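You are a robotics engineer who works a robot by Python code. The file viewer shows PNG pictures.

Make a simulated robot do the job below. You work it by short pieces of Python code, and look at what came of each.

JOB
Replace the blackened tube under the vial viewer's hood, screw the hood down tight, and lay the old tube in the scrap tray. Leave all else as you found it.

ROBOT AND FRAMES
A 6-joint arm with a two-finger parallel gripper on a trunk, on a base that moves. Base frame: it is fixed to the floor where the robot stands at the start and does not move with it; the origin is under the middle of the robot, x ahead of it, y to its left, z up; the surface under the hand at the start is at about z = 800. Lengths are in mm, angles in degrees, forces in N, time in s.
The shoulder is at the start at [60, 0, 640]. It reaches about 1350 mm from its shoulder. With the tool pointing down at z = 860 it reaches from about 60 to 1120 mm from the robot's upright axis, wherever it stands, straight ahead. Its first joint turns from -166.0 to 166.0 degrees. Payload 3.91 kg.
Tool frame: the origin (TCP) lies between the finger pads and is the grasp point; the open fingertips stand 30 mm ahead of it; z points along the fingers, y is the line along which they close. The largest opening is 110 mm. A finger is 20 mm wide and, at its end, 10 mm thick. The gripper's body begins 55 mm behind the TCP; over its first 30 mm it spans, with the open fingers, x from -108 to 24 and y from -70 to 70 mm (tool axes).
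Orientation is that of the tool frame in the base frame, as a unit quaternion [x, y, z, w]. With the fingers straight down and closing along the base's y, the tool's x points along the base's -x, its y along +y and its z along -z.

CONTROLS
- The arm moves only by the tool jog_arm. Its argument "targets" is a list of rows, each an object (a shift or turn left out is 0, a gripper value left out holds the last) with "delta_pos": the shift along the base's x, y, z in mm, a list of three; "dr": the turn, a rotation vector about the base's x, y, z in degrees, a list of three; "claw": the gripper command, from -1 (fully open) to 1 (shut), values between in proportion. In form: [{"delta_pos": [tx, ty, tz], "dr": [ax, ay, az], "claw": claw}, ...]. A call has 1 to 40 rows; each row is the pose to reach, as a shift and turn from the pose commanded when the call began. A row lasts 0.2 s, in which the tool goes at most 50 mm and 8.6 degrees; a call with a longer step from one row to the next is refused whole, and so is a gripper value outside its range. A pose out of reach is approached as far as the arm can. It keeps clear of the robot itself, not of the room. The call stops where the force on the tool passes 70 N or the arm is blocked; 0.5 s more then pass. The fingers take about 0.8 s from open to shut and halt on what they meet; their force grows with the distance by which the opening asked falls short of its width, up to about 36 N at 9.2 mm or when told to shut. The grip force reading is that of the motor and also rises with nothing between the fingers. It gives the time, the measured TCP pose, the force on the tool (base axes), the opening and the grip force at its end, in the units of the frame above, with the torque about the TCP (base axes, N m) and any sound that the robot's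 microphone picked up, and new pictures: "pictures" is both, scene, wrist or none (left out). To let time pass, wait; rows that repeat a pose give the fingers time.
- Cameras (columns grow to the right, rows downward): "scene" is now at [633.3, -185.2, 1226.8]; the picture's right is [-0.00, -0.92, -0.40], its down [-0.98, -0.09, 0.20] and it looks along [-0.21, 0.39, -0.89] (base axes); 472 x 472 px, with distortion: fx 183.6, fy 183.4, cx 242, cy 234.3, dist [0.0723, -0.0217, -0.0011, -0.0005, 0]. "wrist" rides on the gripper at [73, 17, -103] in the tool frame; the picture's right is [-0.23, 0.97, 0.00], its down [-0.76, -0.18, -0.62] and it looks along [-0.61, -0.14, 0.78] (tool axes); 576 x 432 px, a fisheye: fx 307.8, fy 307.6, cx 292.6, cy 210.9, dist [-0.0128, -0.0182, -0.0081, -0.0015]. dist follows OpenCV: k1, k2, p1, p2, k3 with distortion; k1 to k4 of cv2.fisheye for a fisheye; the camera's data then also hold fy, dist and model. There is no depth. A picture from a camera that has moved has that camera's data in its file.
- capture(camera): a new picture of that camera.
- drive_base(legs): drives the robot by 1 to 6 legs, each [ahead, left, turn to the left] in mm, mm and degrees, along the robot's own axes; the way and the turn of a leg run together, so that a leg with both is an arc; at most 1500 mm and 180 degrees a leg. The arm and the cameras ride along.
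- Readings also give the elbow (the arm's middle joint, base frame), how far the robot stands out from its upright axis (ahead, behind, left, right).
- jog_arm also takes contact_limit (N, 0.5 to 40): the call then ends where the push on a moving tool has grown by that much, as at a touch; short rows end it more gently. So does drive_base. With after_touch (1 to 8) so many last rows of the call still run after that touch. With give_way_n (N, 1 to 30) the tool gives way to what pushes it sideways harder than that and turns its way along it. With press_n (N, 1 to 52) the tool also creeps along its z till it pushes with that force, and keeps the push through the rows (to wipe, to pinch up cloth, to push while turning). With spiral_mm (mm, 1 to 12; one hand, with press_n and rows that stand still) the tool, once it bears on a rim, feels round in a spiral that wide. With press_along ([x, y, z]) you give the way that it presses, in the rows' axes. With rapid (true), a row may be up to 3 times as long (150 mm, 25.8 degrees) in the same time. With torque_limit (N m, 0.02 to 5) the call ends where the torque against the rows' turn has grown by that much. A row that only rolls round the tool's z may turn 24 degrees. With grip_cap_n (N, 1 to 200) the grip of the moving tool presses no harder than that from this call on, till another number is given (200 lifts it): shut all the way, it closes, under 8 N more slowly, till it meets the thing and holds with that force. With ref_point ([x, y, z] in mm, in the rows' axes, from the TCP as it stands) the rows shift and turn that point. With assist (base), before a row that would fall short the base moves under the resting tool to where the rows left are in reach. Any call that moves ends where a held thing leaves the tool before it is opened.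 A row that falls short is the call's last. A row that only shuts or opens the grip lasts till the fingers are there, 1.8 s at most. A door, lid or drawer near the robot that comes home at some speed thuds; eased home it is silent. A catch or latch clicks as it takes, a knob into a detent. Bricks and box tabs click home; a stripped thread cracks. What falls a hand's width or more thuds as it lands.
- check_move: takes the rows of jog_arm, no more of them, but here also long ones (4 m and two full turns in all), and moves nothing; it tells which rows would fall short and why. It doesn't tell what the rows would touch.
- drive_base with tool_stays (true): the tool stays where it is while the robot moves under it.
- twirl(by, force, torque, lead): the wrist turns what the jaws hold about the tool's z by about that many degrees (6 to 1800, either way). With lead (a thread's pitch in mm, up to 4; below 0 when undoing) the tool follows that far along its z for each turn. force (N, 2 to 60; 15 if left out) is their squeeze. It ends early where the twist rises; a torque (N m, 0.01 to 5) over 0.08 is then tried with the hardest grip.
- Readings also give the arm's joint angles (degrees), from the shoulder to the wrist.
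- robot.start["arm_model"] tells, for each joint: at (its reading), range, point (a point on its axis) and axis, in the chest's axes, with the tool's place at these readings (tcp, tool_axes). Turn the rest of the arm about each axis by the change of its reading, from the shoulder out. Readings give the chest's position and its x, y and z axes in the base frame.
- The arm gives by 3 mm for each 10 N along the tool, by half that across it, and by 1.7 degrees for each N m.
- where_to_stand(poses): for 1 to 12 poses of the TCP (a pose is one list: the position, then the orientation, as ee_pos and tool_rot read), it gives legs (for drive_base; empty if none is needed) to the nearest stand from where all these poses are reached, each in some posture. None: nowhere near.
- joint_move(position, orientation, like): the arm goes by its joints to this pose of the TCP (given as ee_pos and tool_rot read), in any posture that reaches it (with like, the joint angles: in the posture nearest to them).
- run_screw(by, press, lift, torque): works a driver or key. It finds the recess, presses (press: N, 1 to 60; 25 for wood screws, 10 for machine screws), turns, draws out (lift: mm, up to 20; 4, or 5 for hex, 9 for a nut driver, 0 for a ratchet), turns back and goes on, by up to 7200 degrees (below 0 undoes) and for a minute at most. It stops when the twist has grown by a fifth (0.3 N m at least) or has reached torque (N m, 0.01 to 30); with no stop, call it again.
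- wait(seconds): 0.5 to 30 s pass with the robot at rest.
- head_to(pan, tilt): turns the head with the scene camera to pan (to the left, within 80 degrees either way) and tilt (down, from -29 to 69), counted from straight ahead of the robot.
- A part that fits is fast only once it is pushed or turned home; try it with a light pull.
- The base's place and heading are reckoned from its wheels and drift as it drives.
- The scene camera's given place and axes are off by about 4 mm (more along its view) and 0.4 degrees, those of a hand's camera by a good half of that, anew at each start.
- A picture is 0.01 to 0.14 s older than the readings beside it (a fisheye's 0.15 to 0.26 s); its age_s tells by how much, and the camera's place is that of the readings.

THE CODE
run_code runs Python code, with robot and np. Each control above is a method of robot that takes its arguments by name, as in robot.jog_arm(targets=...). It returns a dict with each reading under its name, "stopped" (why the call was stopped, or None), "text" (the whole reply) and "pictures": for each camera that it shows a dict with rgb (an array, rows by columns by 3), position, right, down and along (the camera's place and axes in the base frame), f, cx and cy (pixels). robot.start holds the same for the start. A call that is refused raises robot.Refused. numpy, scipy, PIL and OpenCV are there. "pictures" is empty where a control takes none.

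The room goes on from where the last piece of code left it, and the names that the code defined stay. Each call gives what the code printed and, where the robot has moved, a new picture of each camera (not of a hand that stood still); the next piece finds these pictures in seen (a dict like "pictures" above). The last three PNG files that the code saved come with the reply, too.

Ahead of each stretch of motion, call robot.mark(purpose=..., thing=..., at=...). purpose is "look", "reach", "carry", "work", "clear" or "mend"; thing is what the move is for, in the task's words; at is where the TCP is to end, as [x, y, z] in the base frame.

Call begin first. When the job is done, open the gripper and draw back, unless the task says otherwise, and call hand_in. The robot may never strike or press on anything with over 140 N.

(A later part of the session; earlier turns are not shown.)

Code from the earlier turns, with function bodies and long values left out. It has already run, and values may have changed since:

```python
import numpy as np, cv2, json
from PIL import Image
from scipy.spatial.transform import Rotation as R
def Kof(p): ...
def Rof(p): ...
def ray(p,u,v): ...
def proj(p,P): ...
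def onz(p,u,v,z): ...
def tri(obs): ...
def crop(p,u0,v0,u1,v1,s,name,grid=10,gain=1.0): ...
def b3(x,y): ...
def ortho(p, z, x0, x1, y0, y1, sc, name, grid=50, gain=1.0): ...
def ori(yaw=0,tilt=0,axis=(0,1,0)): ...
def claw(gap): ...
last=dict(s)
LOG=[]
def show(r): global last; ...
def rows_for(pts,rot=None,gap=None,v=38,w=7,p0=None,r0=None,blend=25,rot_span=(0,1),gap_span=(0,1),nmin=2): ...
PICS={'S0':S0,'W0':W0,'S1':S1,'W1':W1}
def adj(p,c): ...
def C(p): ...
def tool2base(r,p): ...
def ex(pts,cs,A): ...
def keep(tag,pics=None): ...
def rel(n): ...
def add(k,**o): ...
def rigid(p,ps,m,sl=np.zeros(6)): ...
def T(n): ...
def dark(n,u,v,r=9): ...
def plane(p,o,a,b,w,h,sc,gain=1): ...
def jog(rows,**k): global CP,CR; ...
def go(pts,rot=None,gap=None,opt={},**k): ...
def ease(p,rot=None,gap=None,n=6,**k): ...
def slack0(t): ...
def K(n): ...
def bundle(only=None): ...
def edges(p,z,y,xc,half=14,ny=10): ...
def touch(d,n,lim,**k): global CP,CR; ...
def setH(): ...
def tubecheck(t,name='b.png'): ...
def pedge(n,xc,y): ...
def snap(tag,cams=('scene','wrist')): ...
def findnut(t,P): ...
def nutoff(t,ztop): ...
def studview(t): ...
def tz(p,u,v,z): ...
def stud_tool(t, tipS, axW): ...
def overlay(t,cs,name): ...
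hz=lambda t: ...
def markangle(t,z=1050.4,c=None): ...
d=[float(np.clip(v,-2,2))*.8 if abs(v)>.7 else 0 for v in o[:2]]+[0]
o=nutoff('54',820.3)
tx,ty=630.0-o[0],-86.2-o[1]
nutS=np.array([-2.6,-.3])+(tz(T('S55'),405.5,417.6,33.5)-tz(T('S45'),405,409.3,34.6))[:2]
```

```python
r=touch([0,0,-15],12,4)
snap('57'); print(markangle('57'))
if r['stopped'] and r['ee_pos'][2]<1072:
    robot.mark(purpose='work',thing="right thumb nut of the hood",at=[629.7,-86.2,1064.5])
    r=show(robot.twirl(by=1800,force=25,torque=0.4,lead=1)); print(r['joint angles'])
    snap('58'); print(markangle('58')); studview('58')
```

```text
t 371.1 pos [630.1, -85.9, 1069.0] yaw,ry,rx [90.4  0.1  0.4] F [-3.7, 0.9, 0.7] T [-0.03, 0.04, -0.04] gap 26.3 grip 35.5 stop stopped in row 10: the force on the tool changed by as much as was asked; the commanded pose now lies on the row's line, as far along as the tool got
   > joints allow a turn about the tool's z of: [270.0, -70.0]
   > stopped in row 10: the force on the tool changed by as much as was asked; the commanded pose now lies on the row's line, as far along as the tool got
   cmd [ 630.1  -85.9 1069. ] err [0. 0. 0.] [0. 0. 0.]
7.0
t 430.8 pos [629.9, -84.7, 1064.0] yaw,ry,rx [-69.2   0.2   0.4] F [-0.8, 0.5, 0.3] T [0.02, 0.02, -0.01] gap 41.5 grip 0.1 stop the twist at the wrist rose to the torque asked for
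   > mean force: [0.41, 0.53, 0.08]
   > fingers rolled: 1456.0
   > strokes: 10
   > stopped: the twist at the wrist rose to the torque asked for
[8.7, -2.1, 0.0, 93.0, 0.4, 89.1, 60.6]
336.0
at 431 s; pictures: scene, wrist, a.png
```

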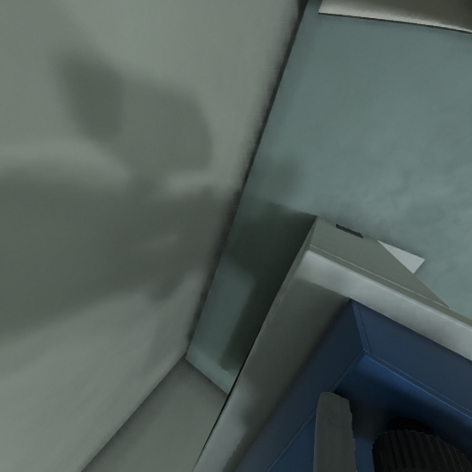

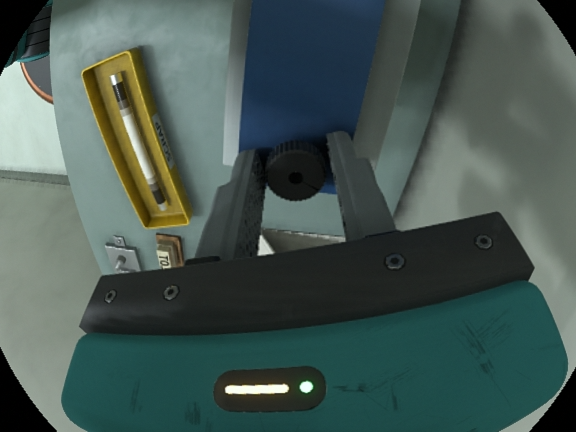

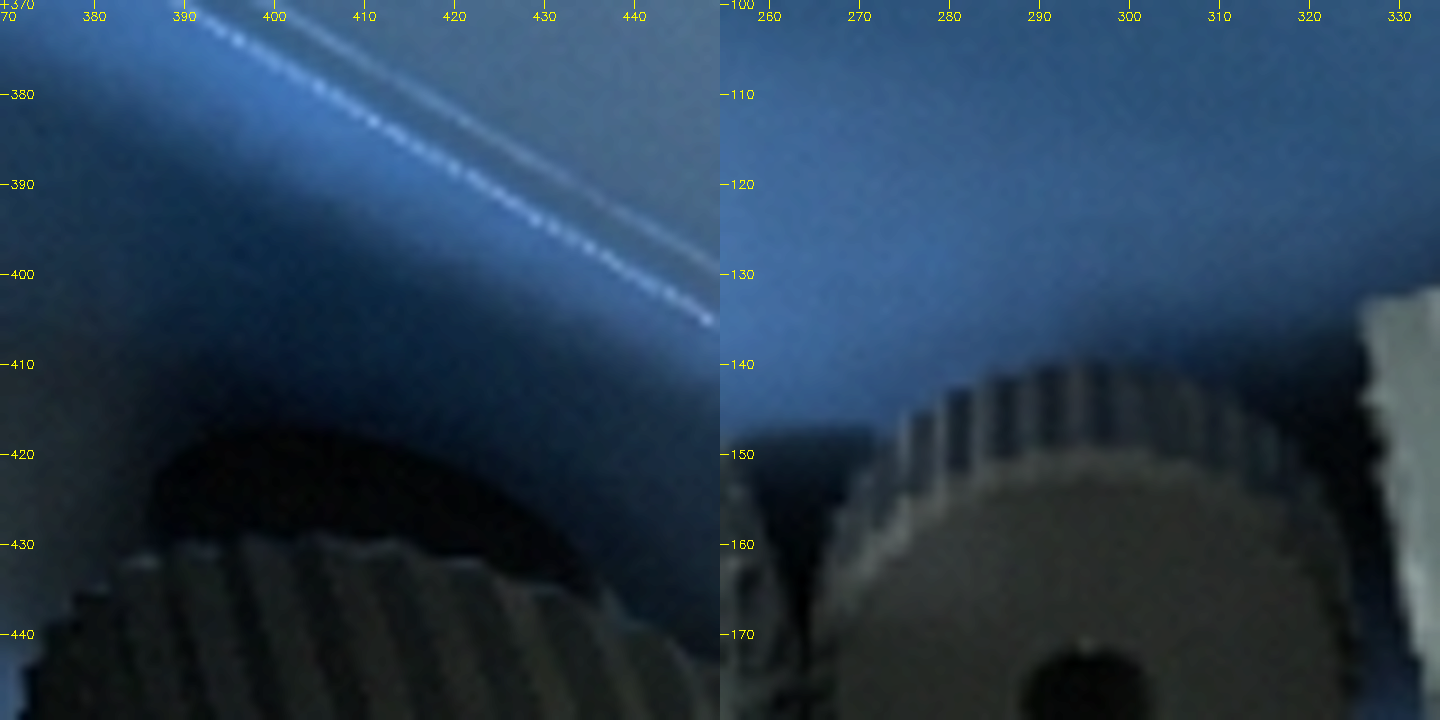

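```python
CP=np.array([629.9,-85.3,1064.0]); CR=R.from_quat(last['tool_rot'])
robot.mark(purpose='clear',thing="vial viewer's hood",at=[545,-130,1190])
r=ease(CP+[0,0,34],n=5)
snap('59'); N=findnut('59',[630,-86.2,1050.4])
crop(PICS['S59'],300,250,472,450,6,'a.png',gain=2.2); crop(PICS['W59'],220,80,380,220,8,'b.png',gain=1.7)
r=go([[625,-88,1135],[545,-130,1190]],ori(-10),gap=110,gap_span=(.2,1),blend=30)
snap('60'); crop(PICS['S60'],0,0,472,472,3,'c.png',grid=0,gain=1.3)
```

```text
t 432.2 pos [630.2, -86.6, 1096.9] yaw,ry,rx [-69.2   0.2   0.4] F [0.4, 0.2, -0.2] T [0.0, 0.04, -0.02] gap 41.5 grip 0.1 stop None
   > joints allow a turn about the tool's z of: [110.0, -230.0]
   cmd [ 629.9  -85.3 1098. ] err [ 0.3 -1.3 -1.1] [0. 0. 0.]
(np.float64(398.29), np.float64(401.82)) (np.float64(296.19), np.float64(147.62)) (array([ 631.4,  -87.6, 1052.4]), [0.4, 0.4]) [ 631.2  -88.8 1050.4] [ 630.3  -85.9 1050.4] slack [-0.2  0.3  0.4]
t 435.0 pos [543.9, -129.5, 1189.5] yaw,ry,rx [-10.   -0.    0.3] F [0.1, -0.1, -0.5] T [-0.02, -0.03, 0.02] gap 109.6 grip 0.1 stop None
   > joints allow a turn about the tool's z of: [160.0, -150.0]
   cmd [ 545. -130. 1190.] err [-1.1  0.5 -0.5] [ 0.34 -0.03  0.02]
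at 435 s; pictures: scene, wrist, a.png, b.png, c.png
```

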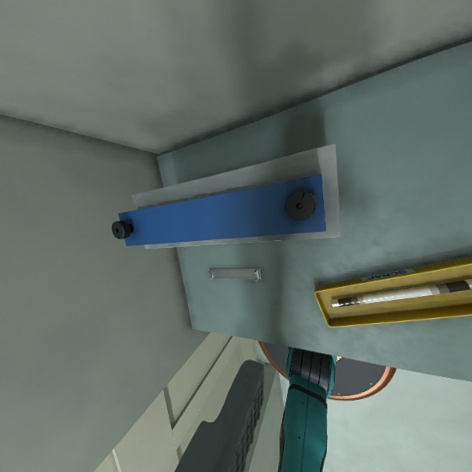

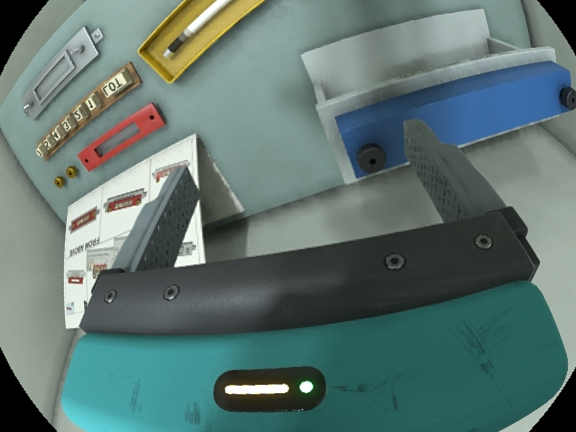

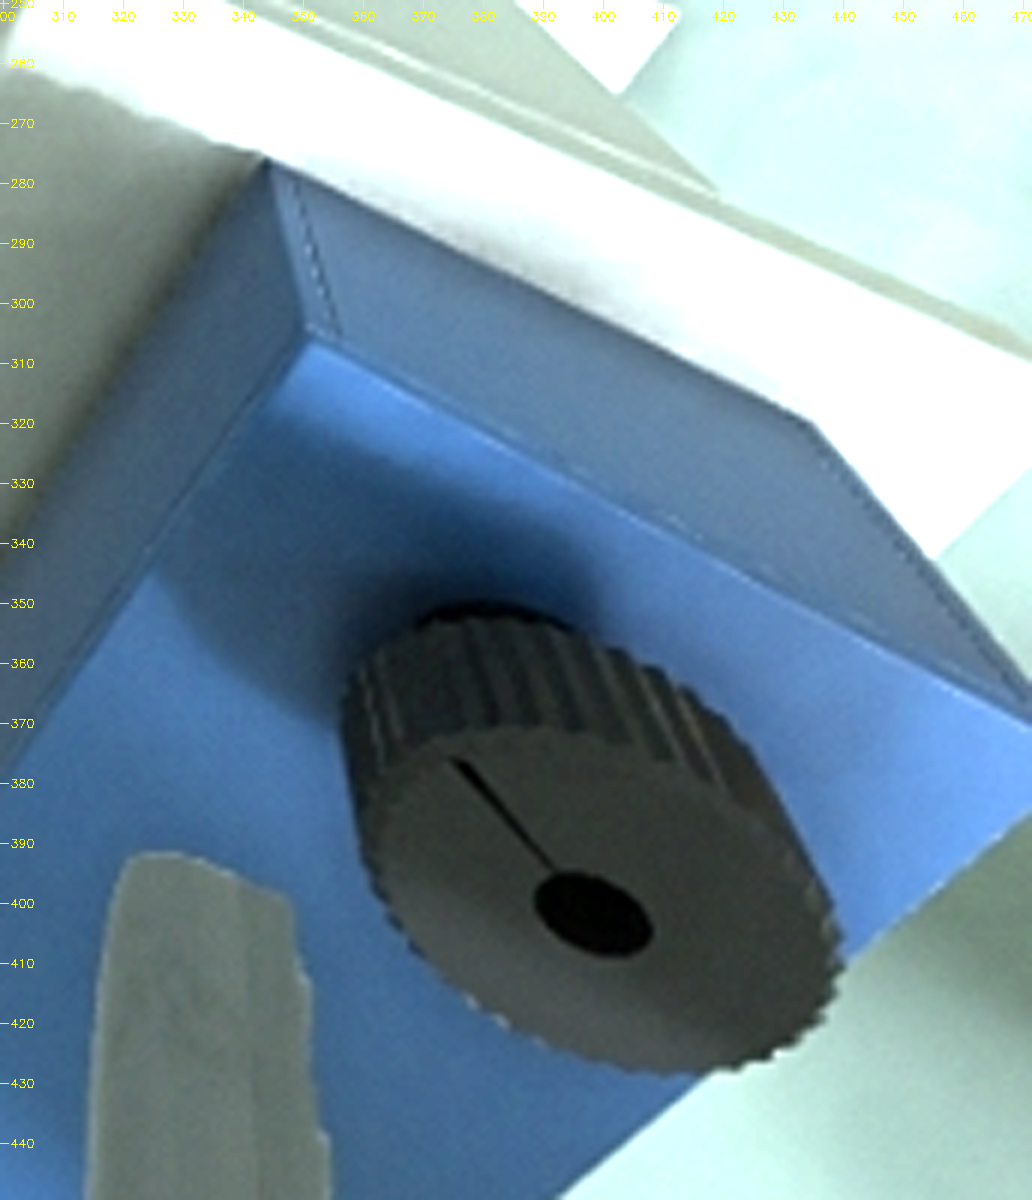

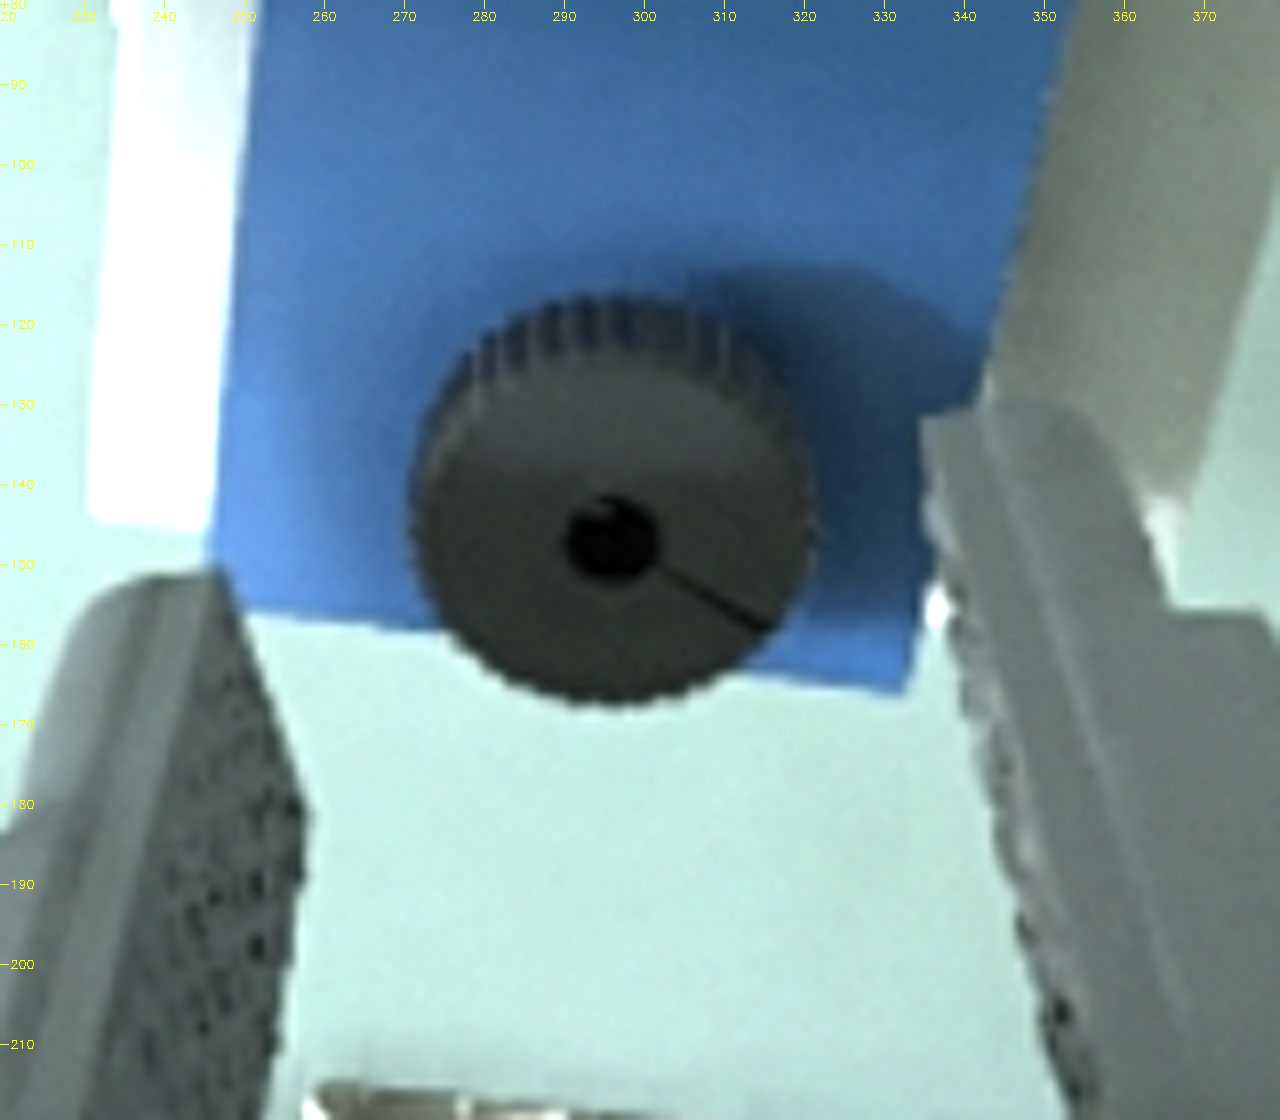

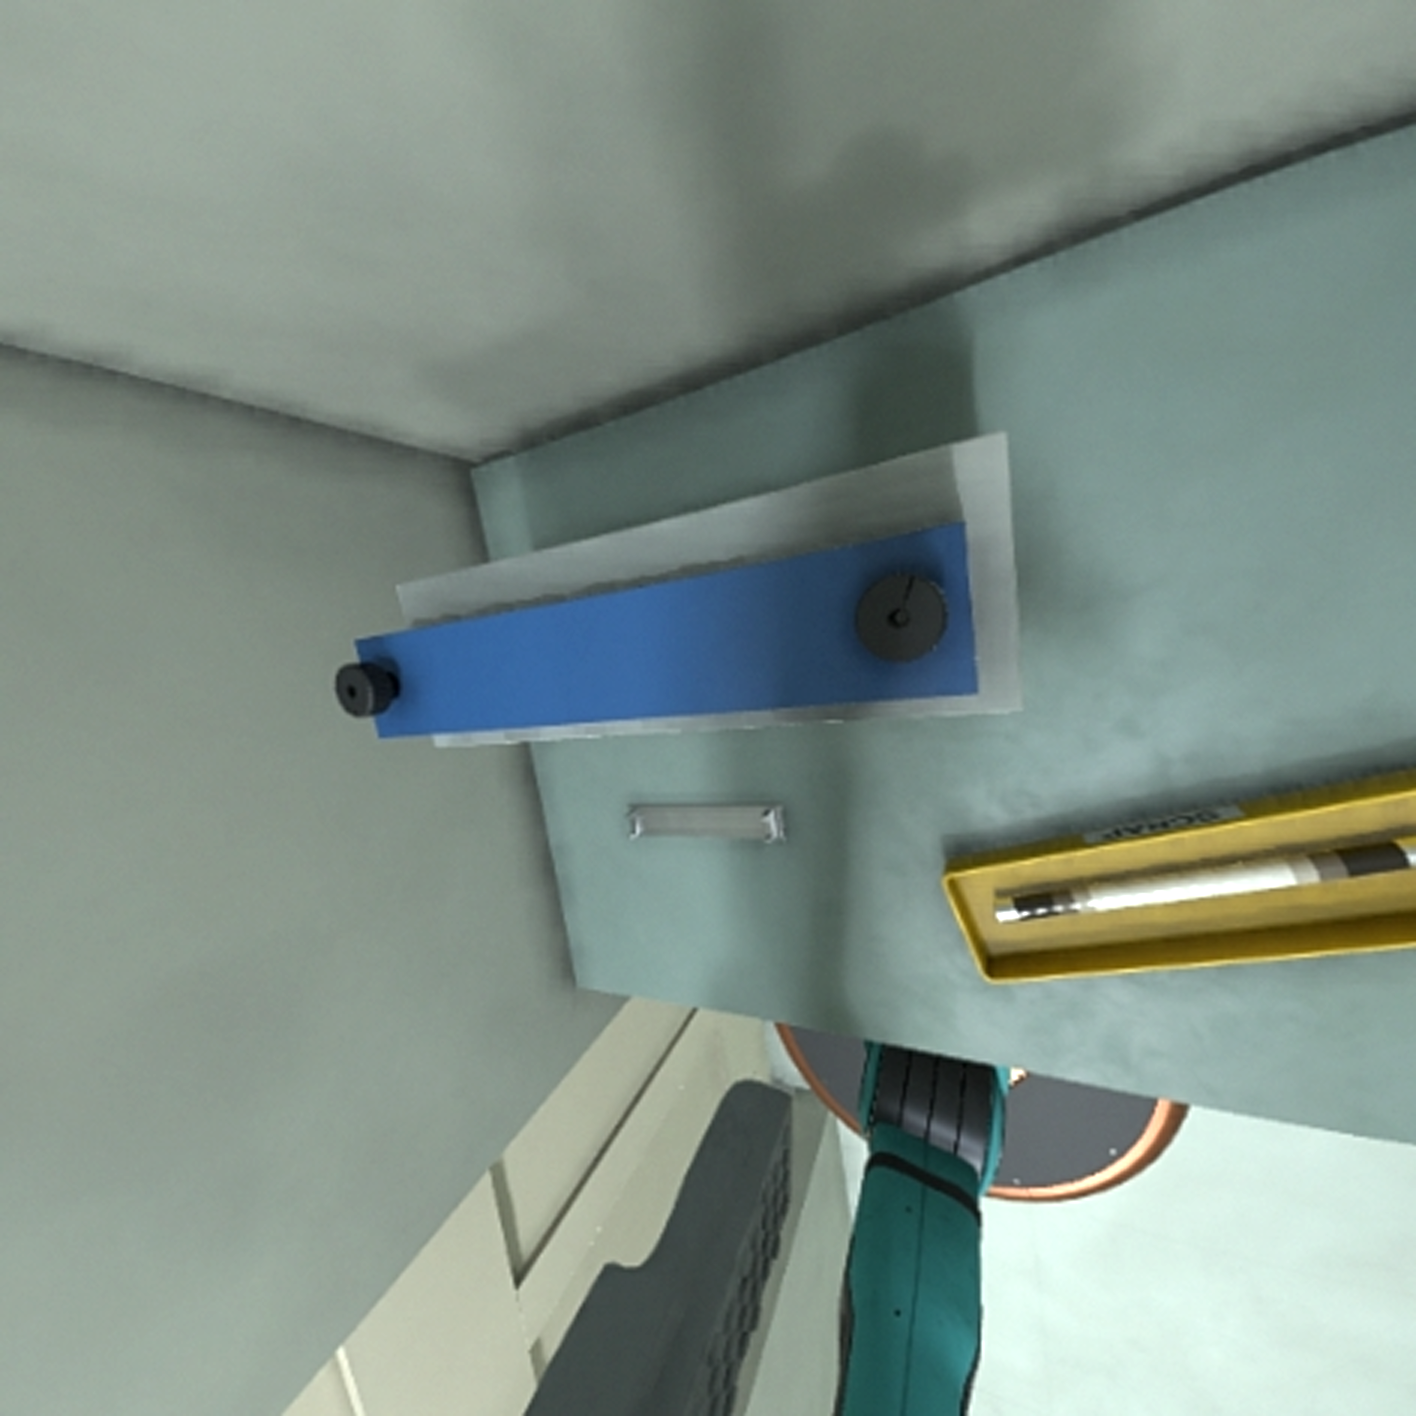

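```python
c=tri([(K('S59'),351.2,306.5),(K('W59'),332.7,166.7)]); print(c,'nut above hood',N[2]-c[0][2])
a=np.hstack([ortho(K(n),803,260,830,-720,-100,1.1,None,100,1.2) for n in ('W0','W60')])
b=np.hstack([ortho(K(n),803,260,830,-280,340,1.1,None,100,1.2) for n in ('S0','S60')])
Image.fromarray(np.vstack([a,b])).save('a.png')
print([l for r_ in LOG for l in r_['text'].split('\n') if 'heard' in l])
```

```text
(array([ 657.4, -107.1, 1033. ]), [0.1, 0.1]) nut above hood 19.40000000000009
['heard: pop', 'heard: snap']
at 435 s; pictures: a.png
```

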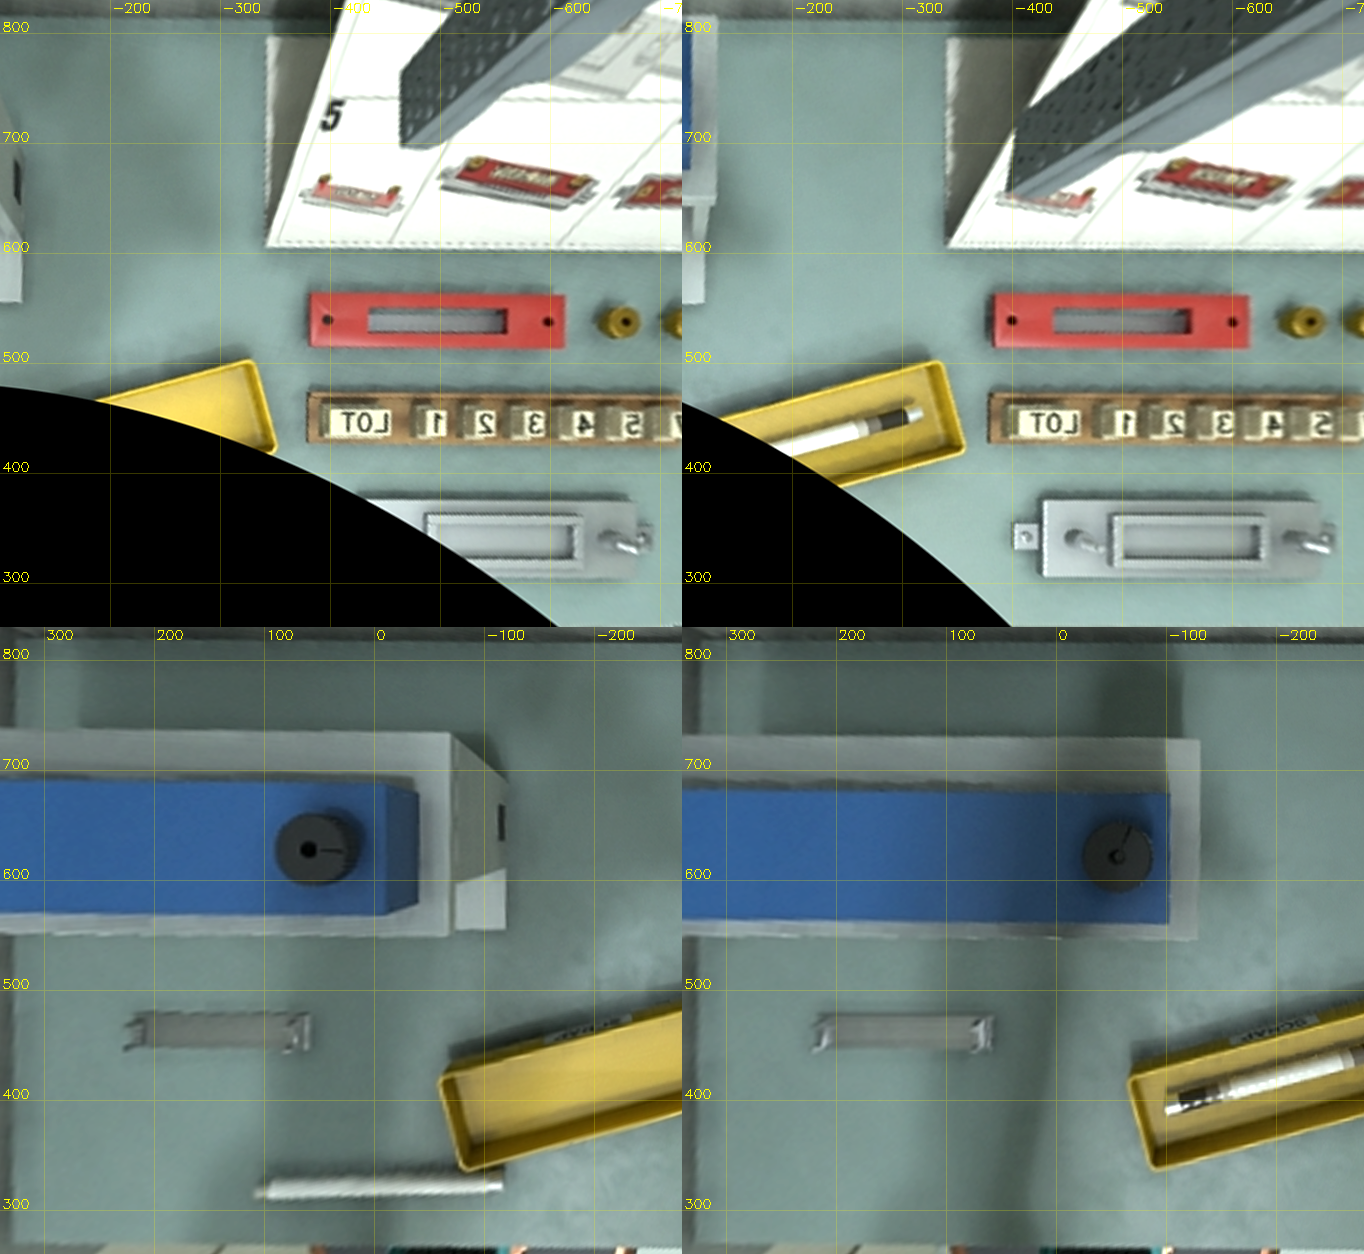

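Request:
hand_in()

```text
Handed in.
```

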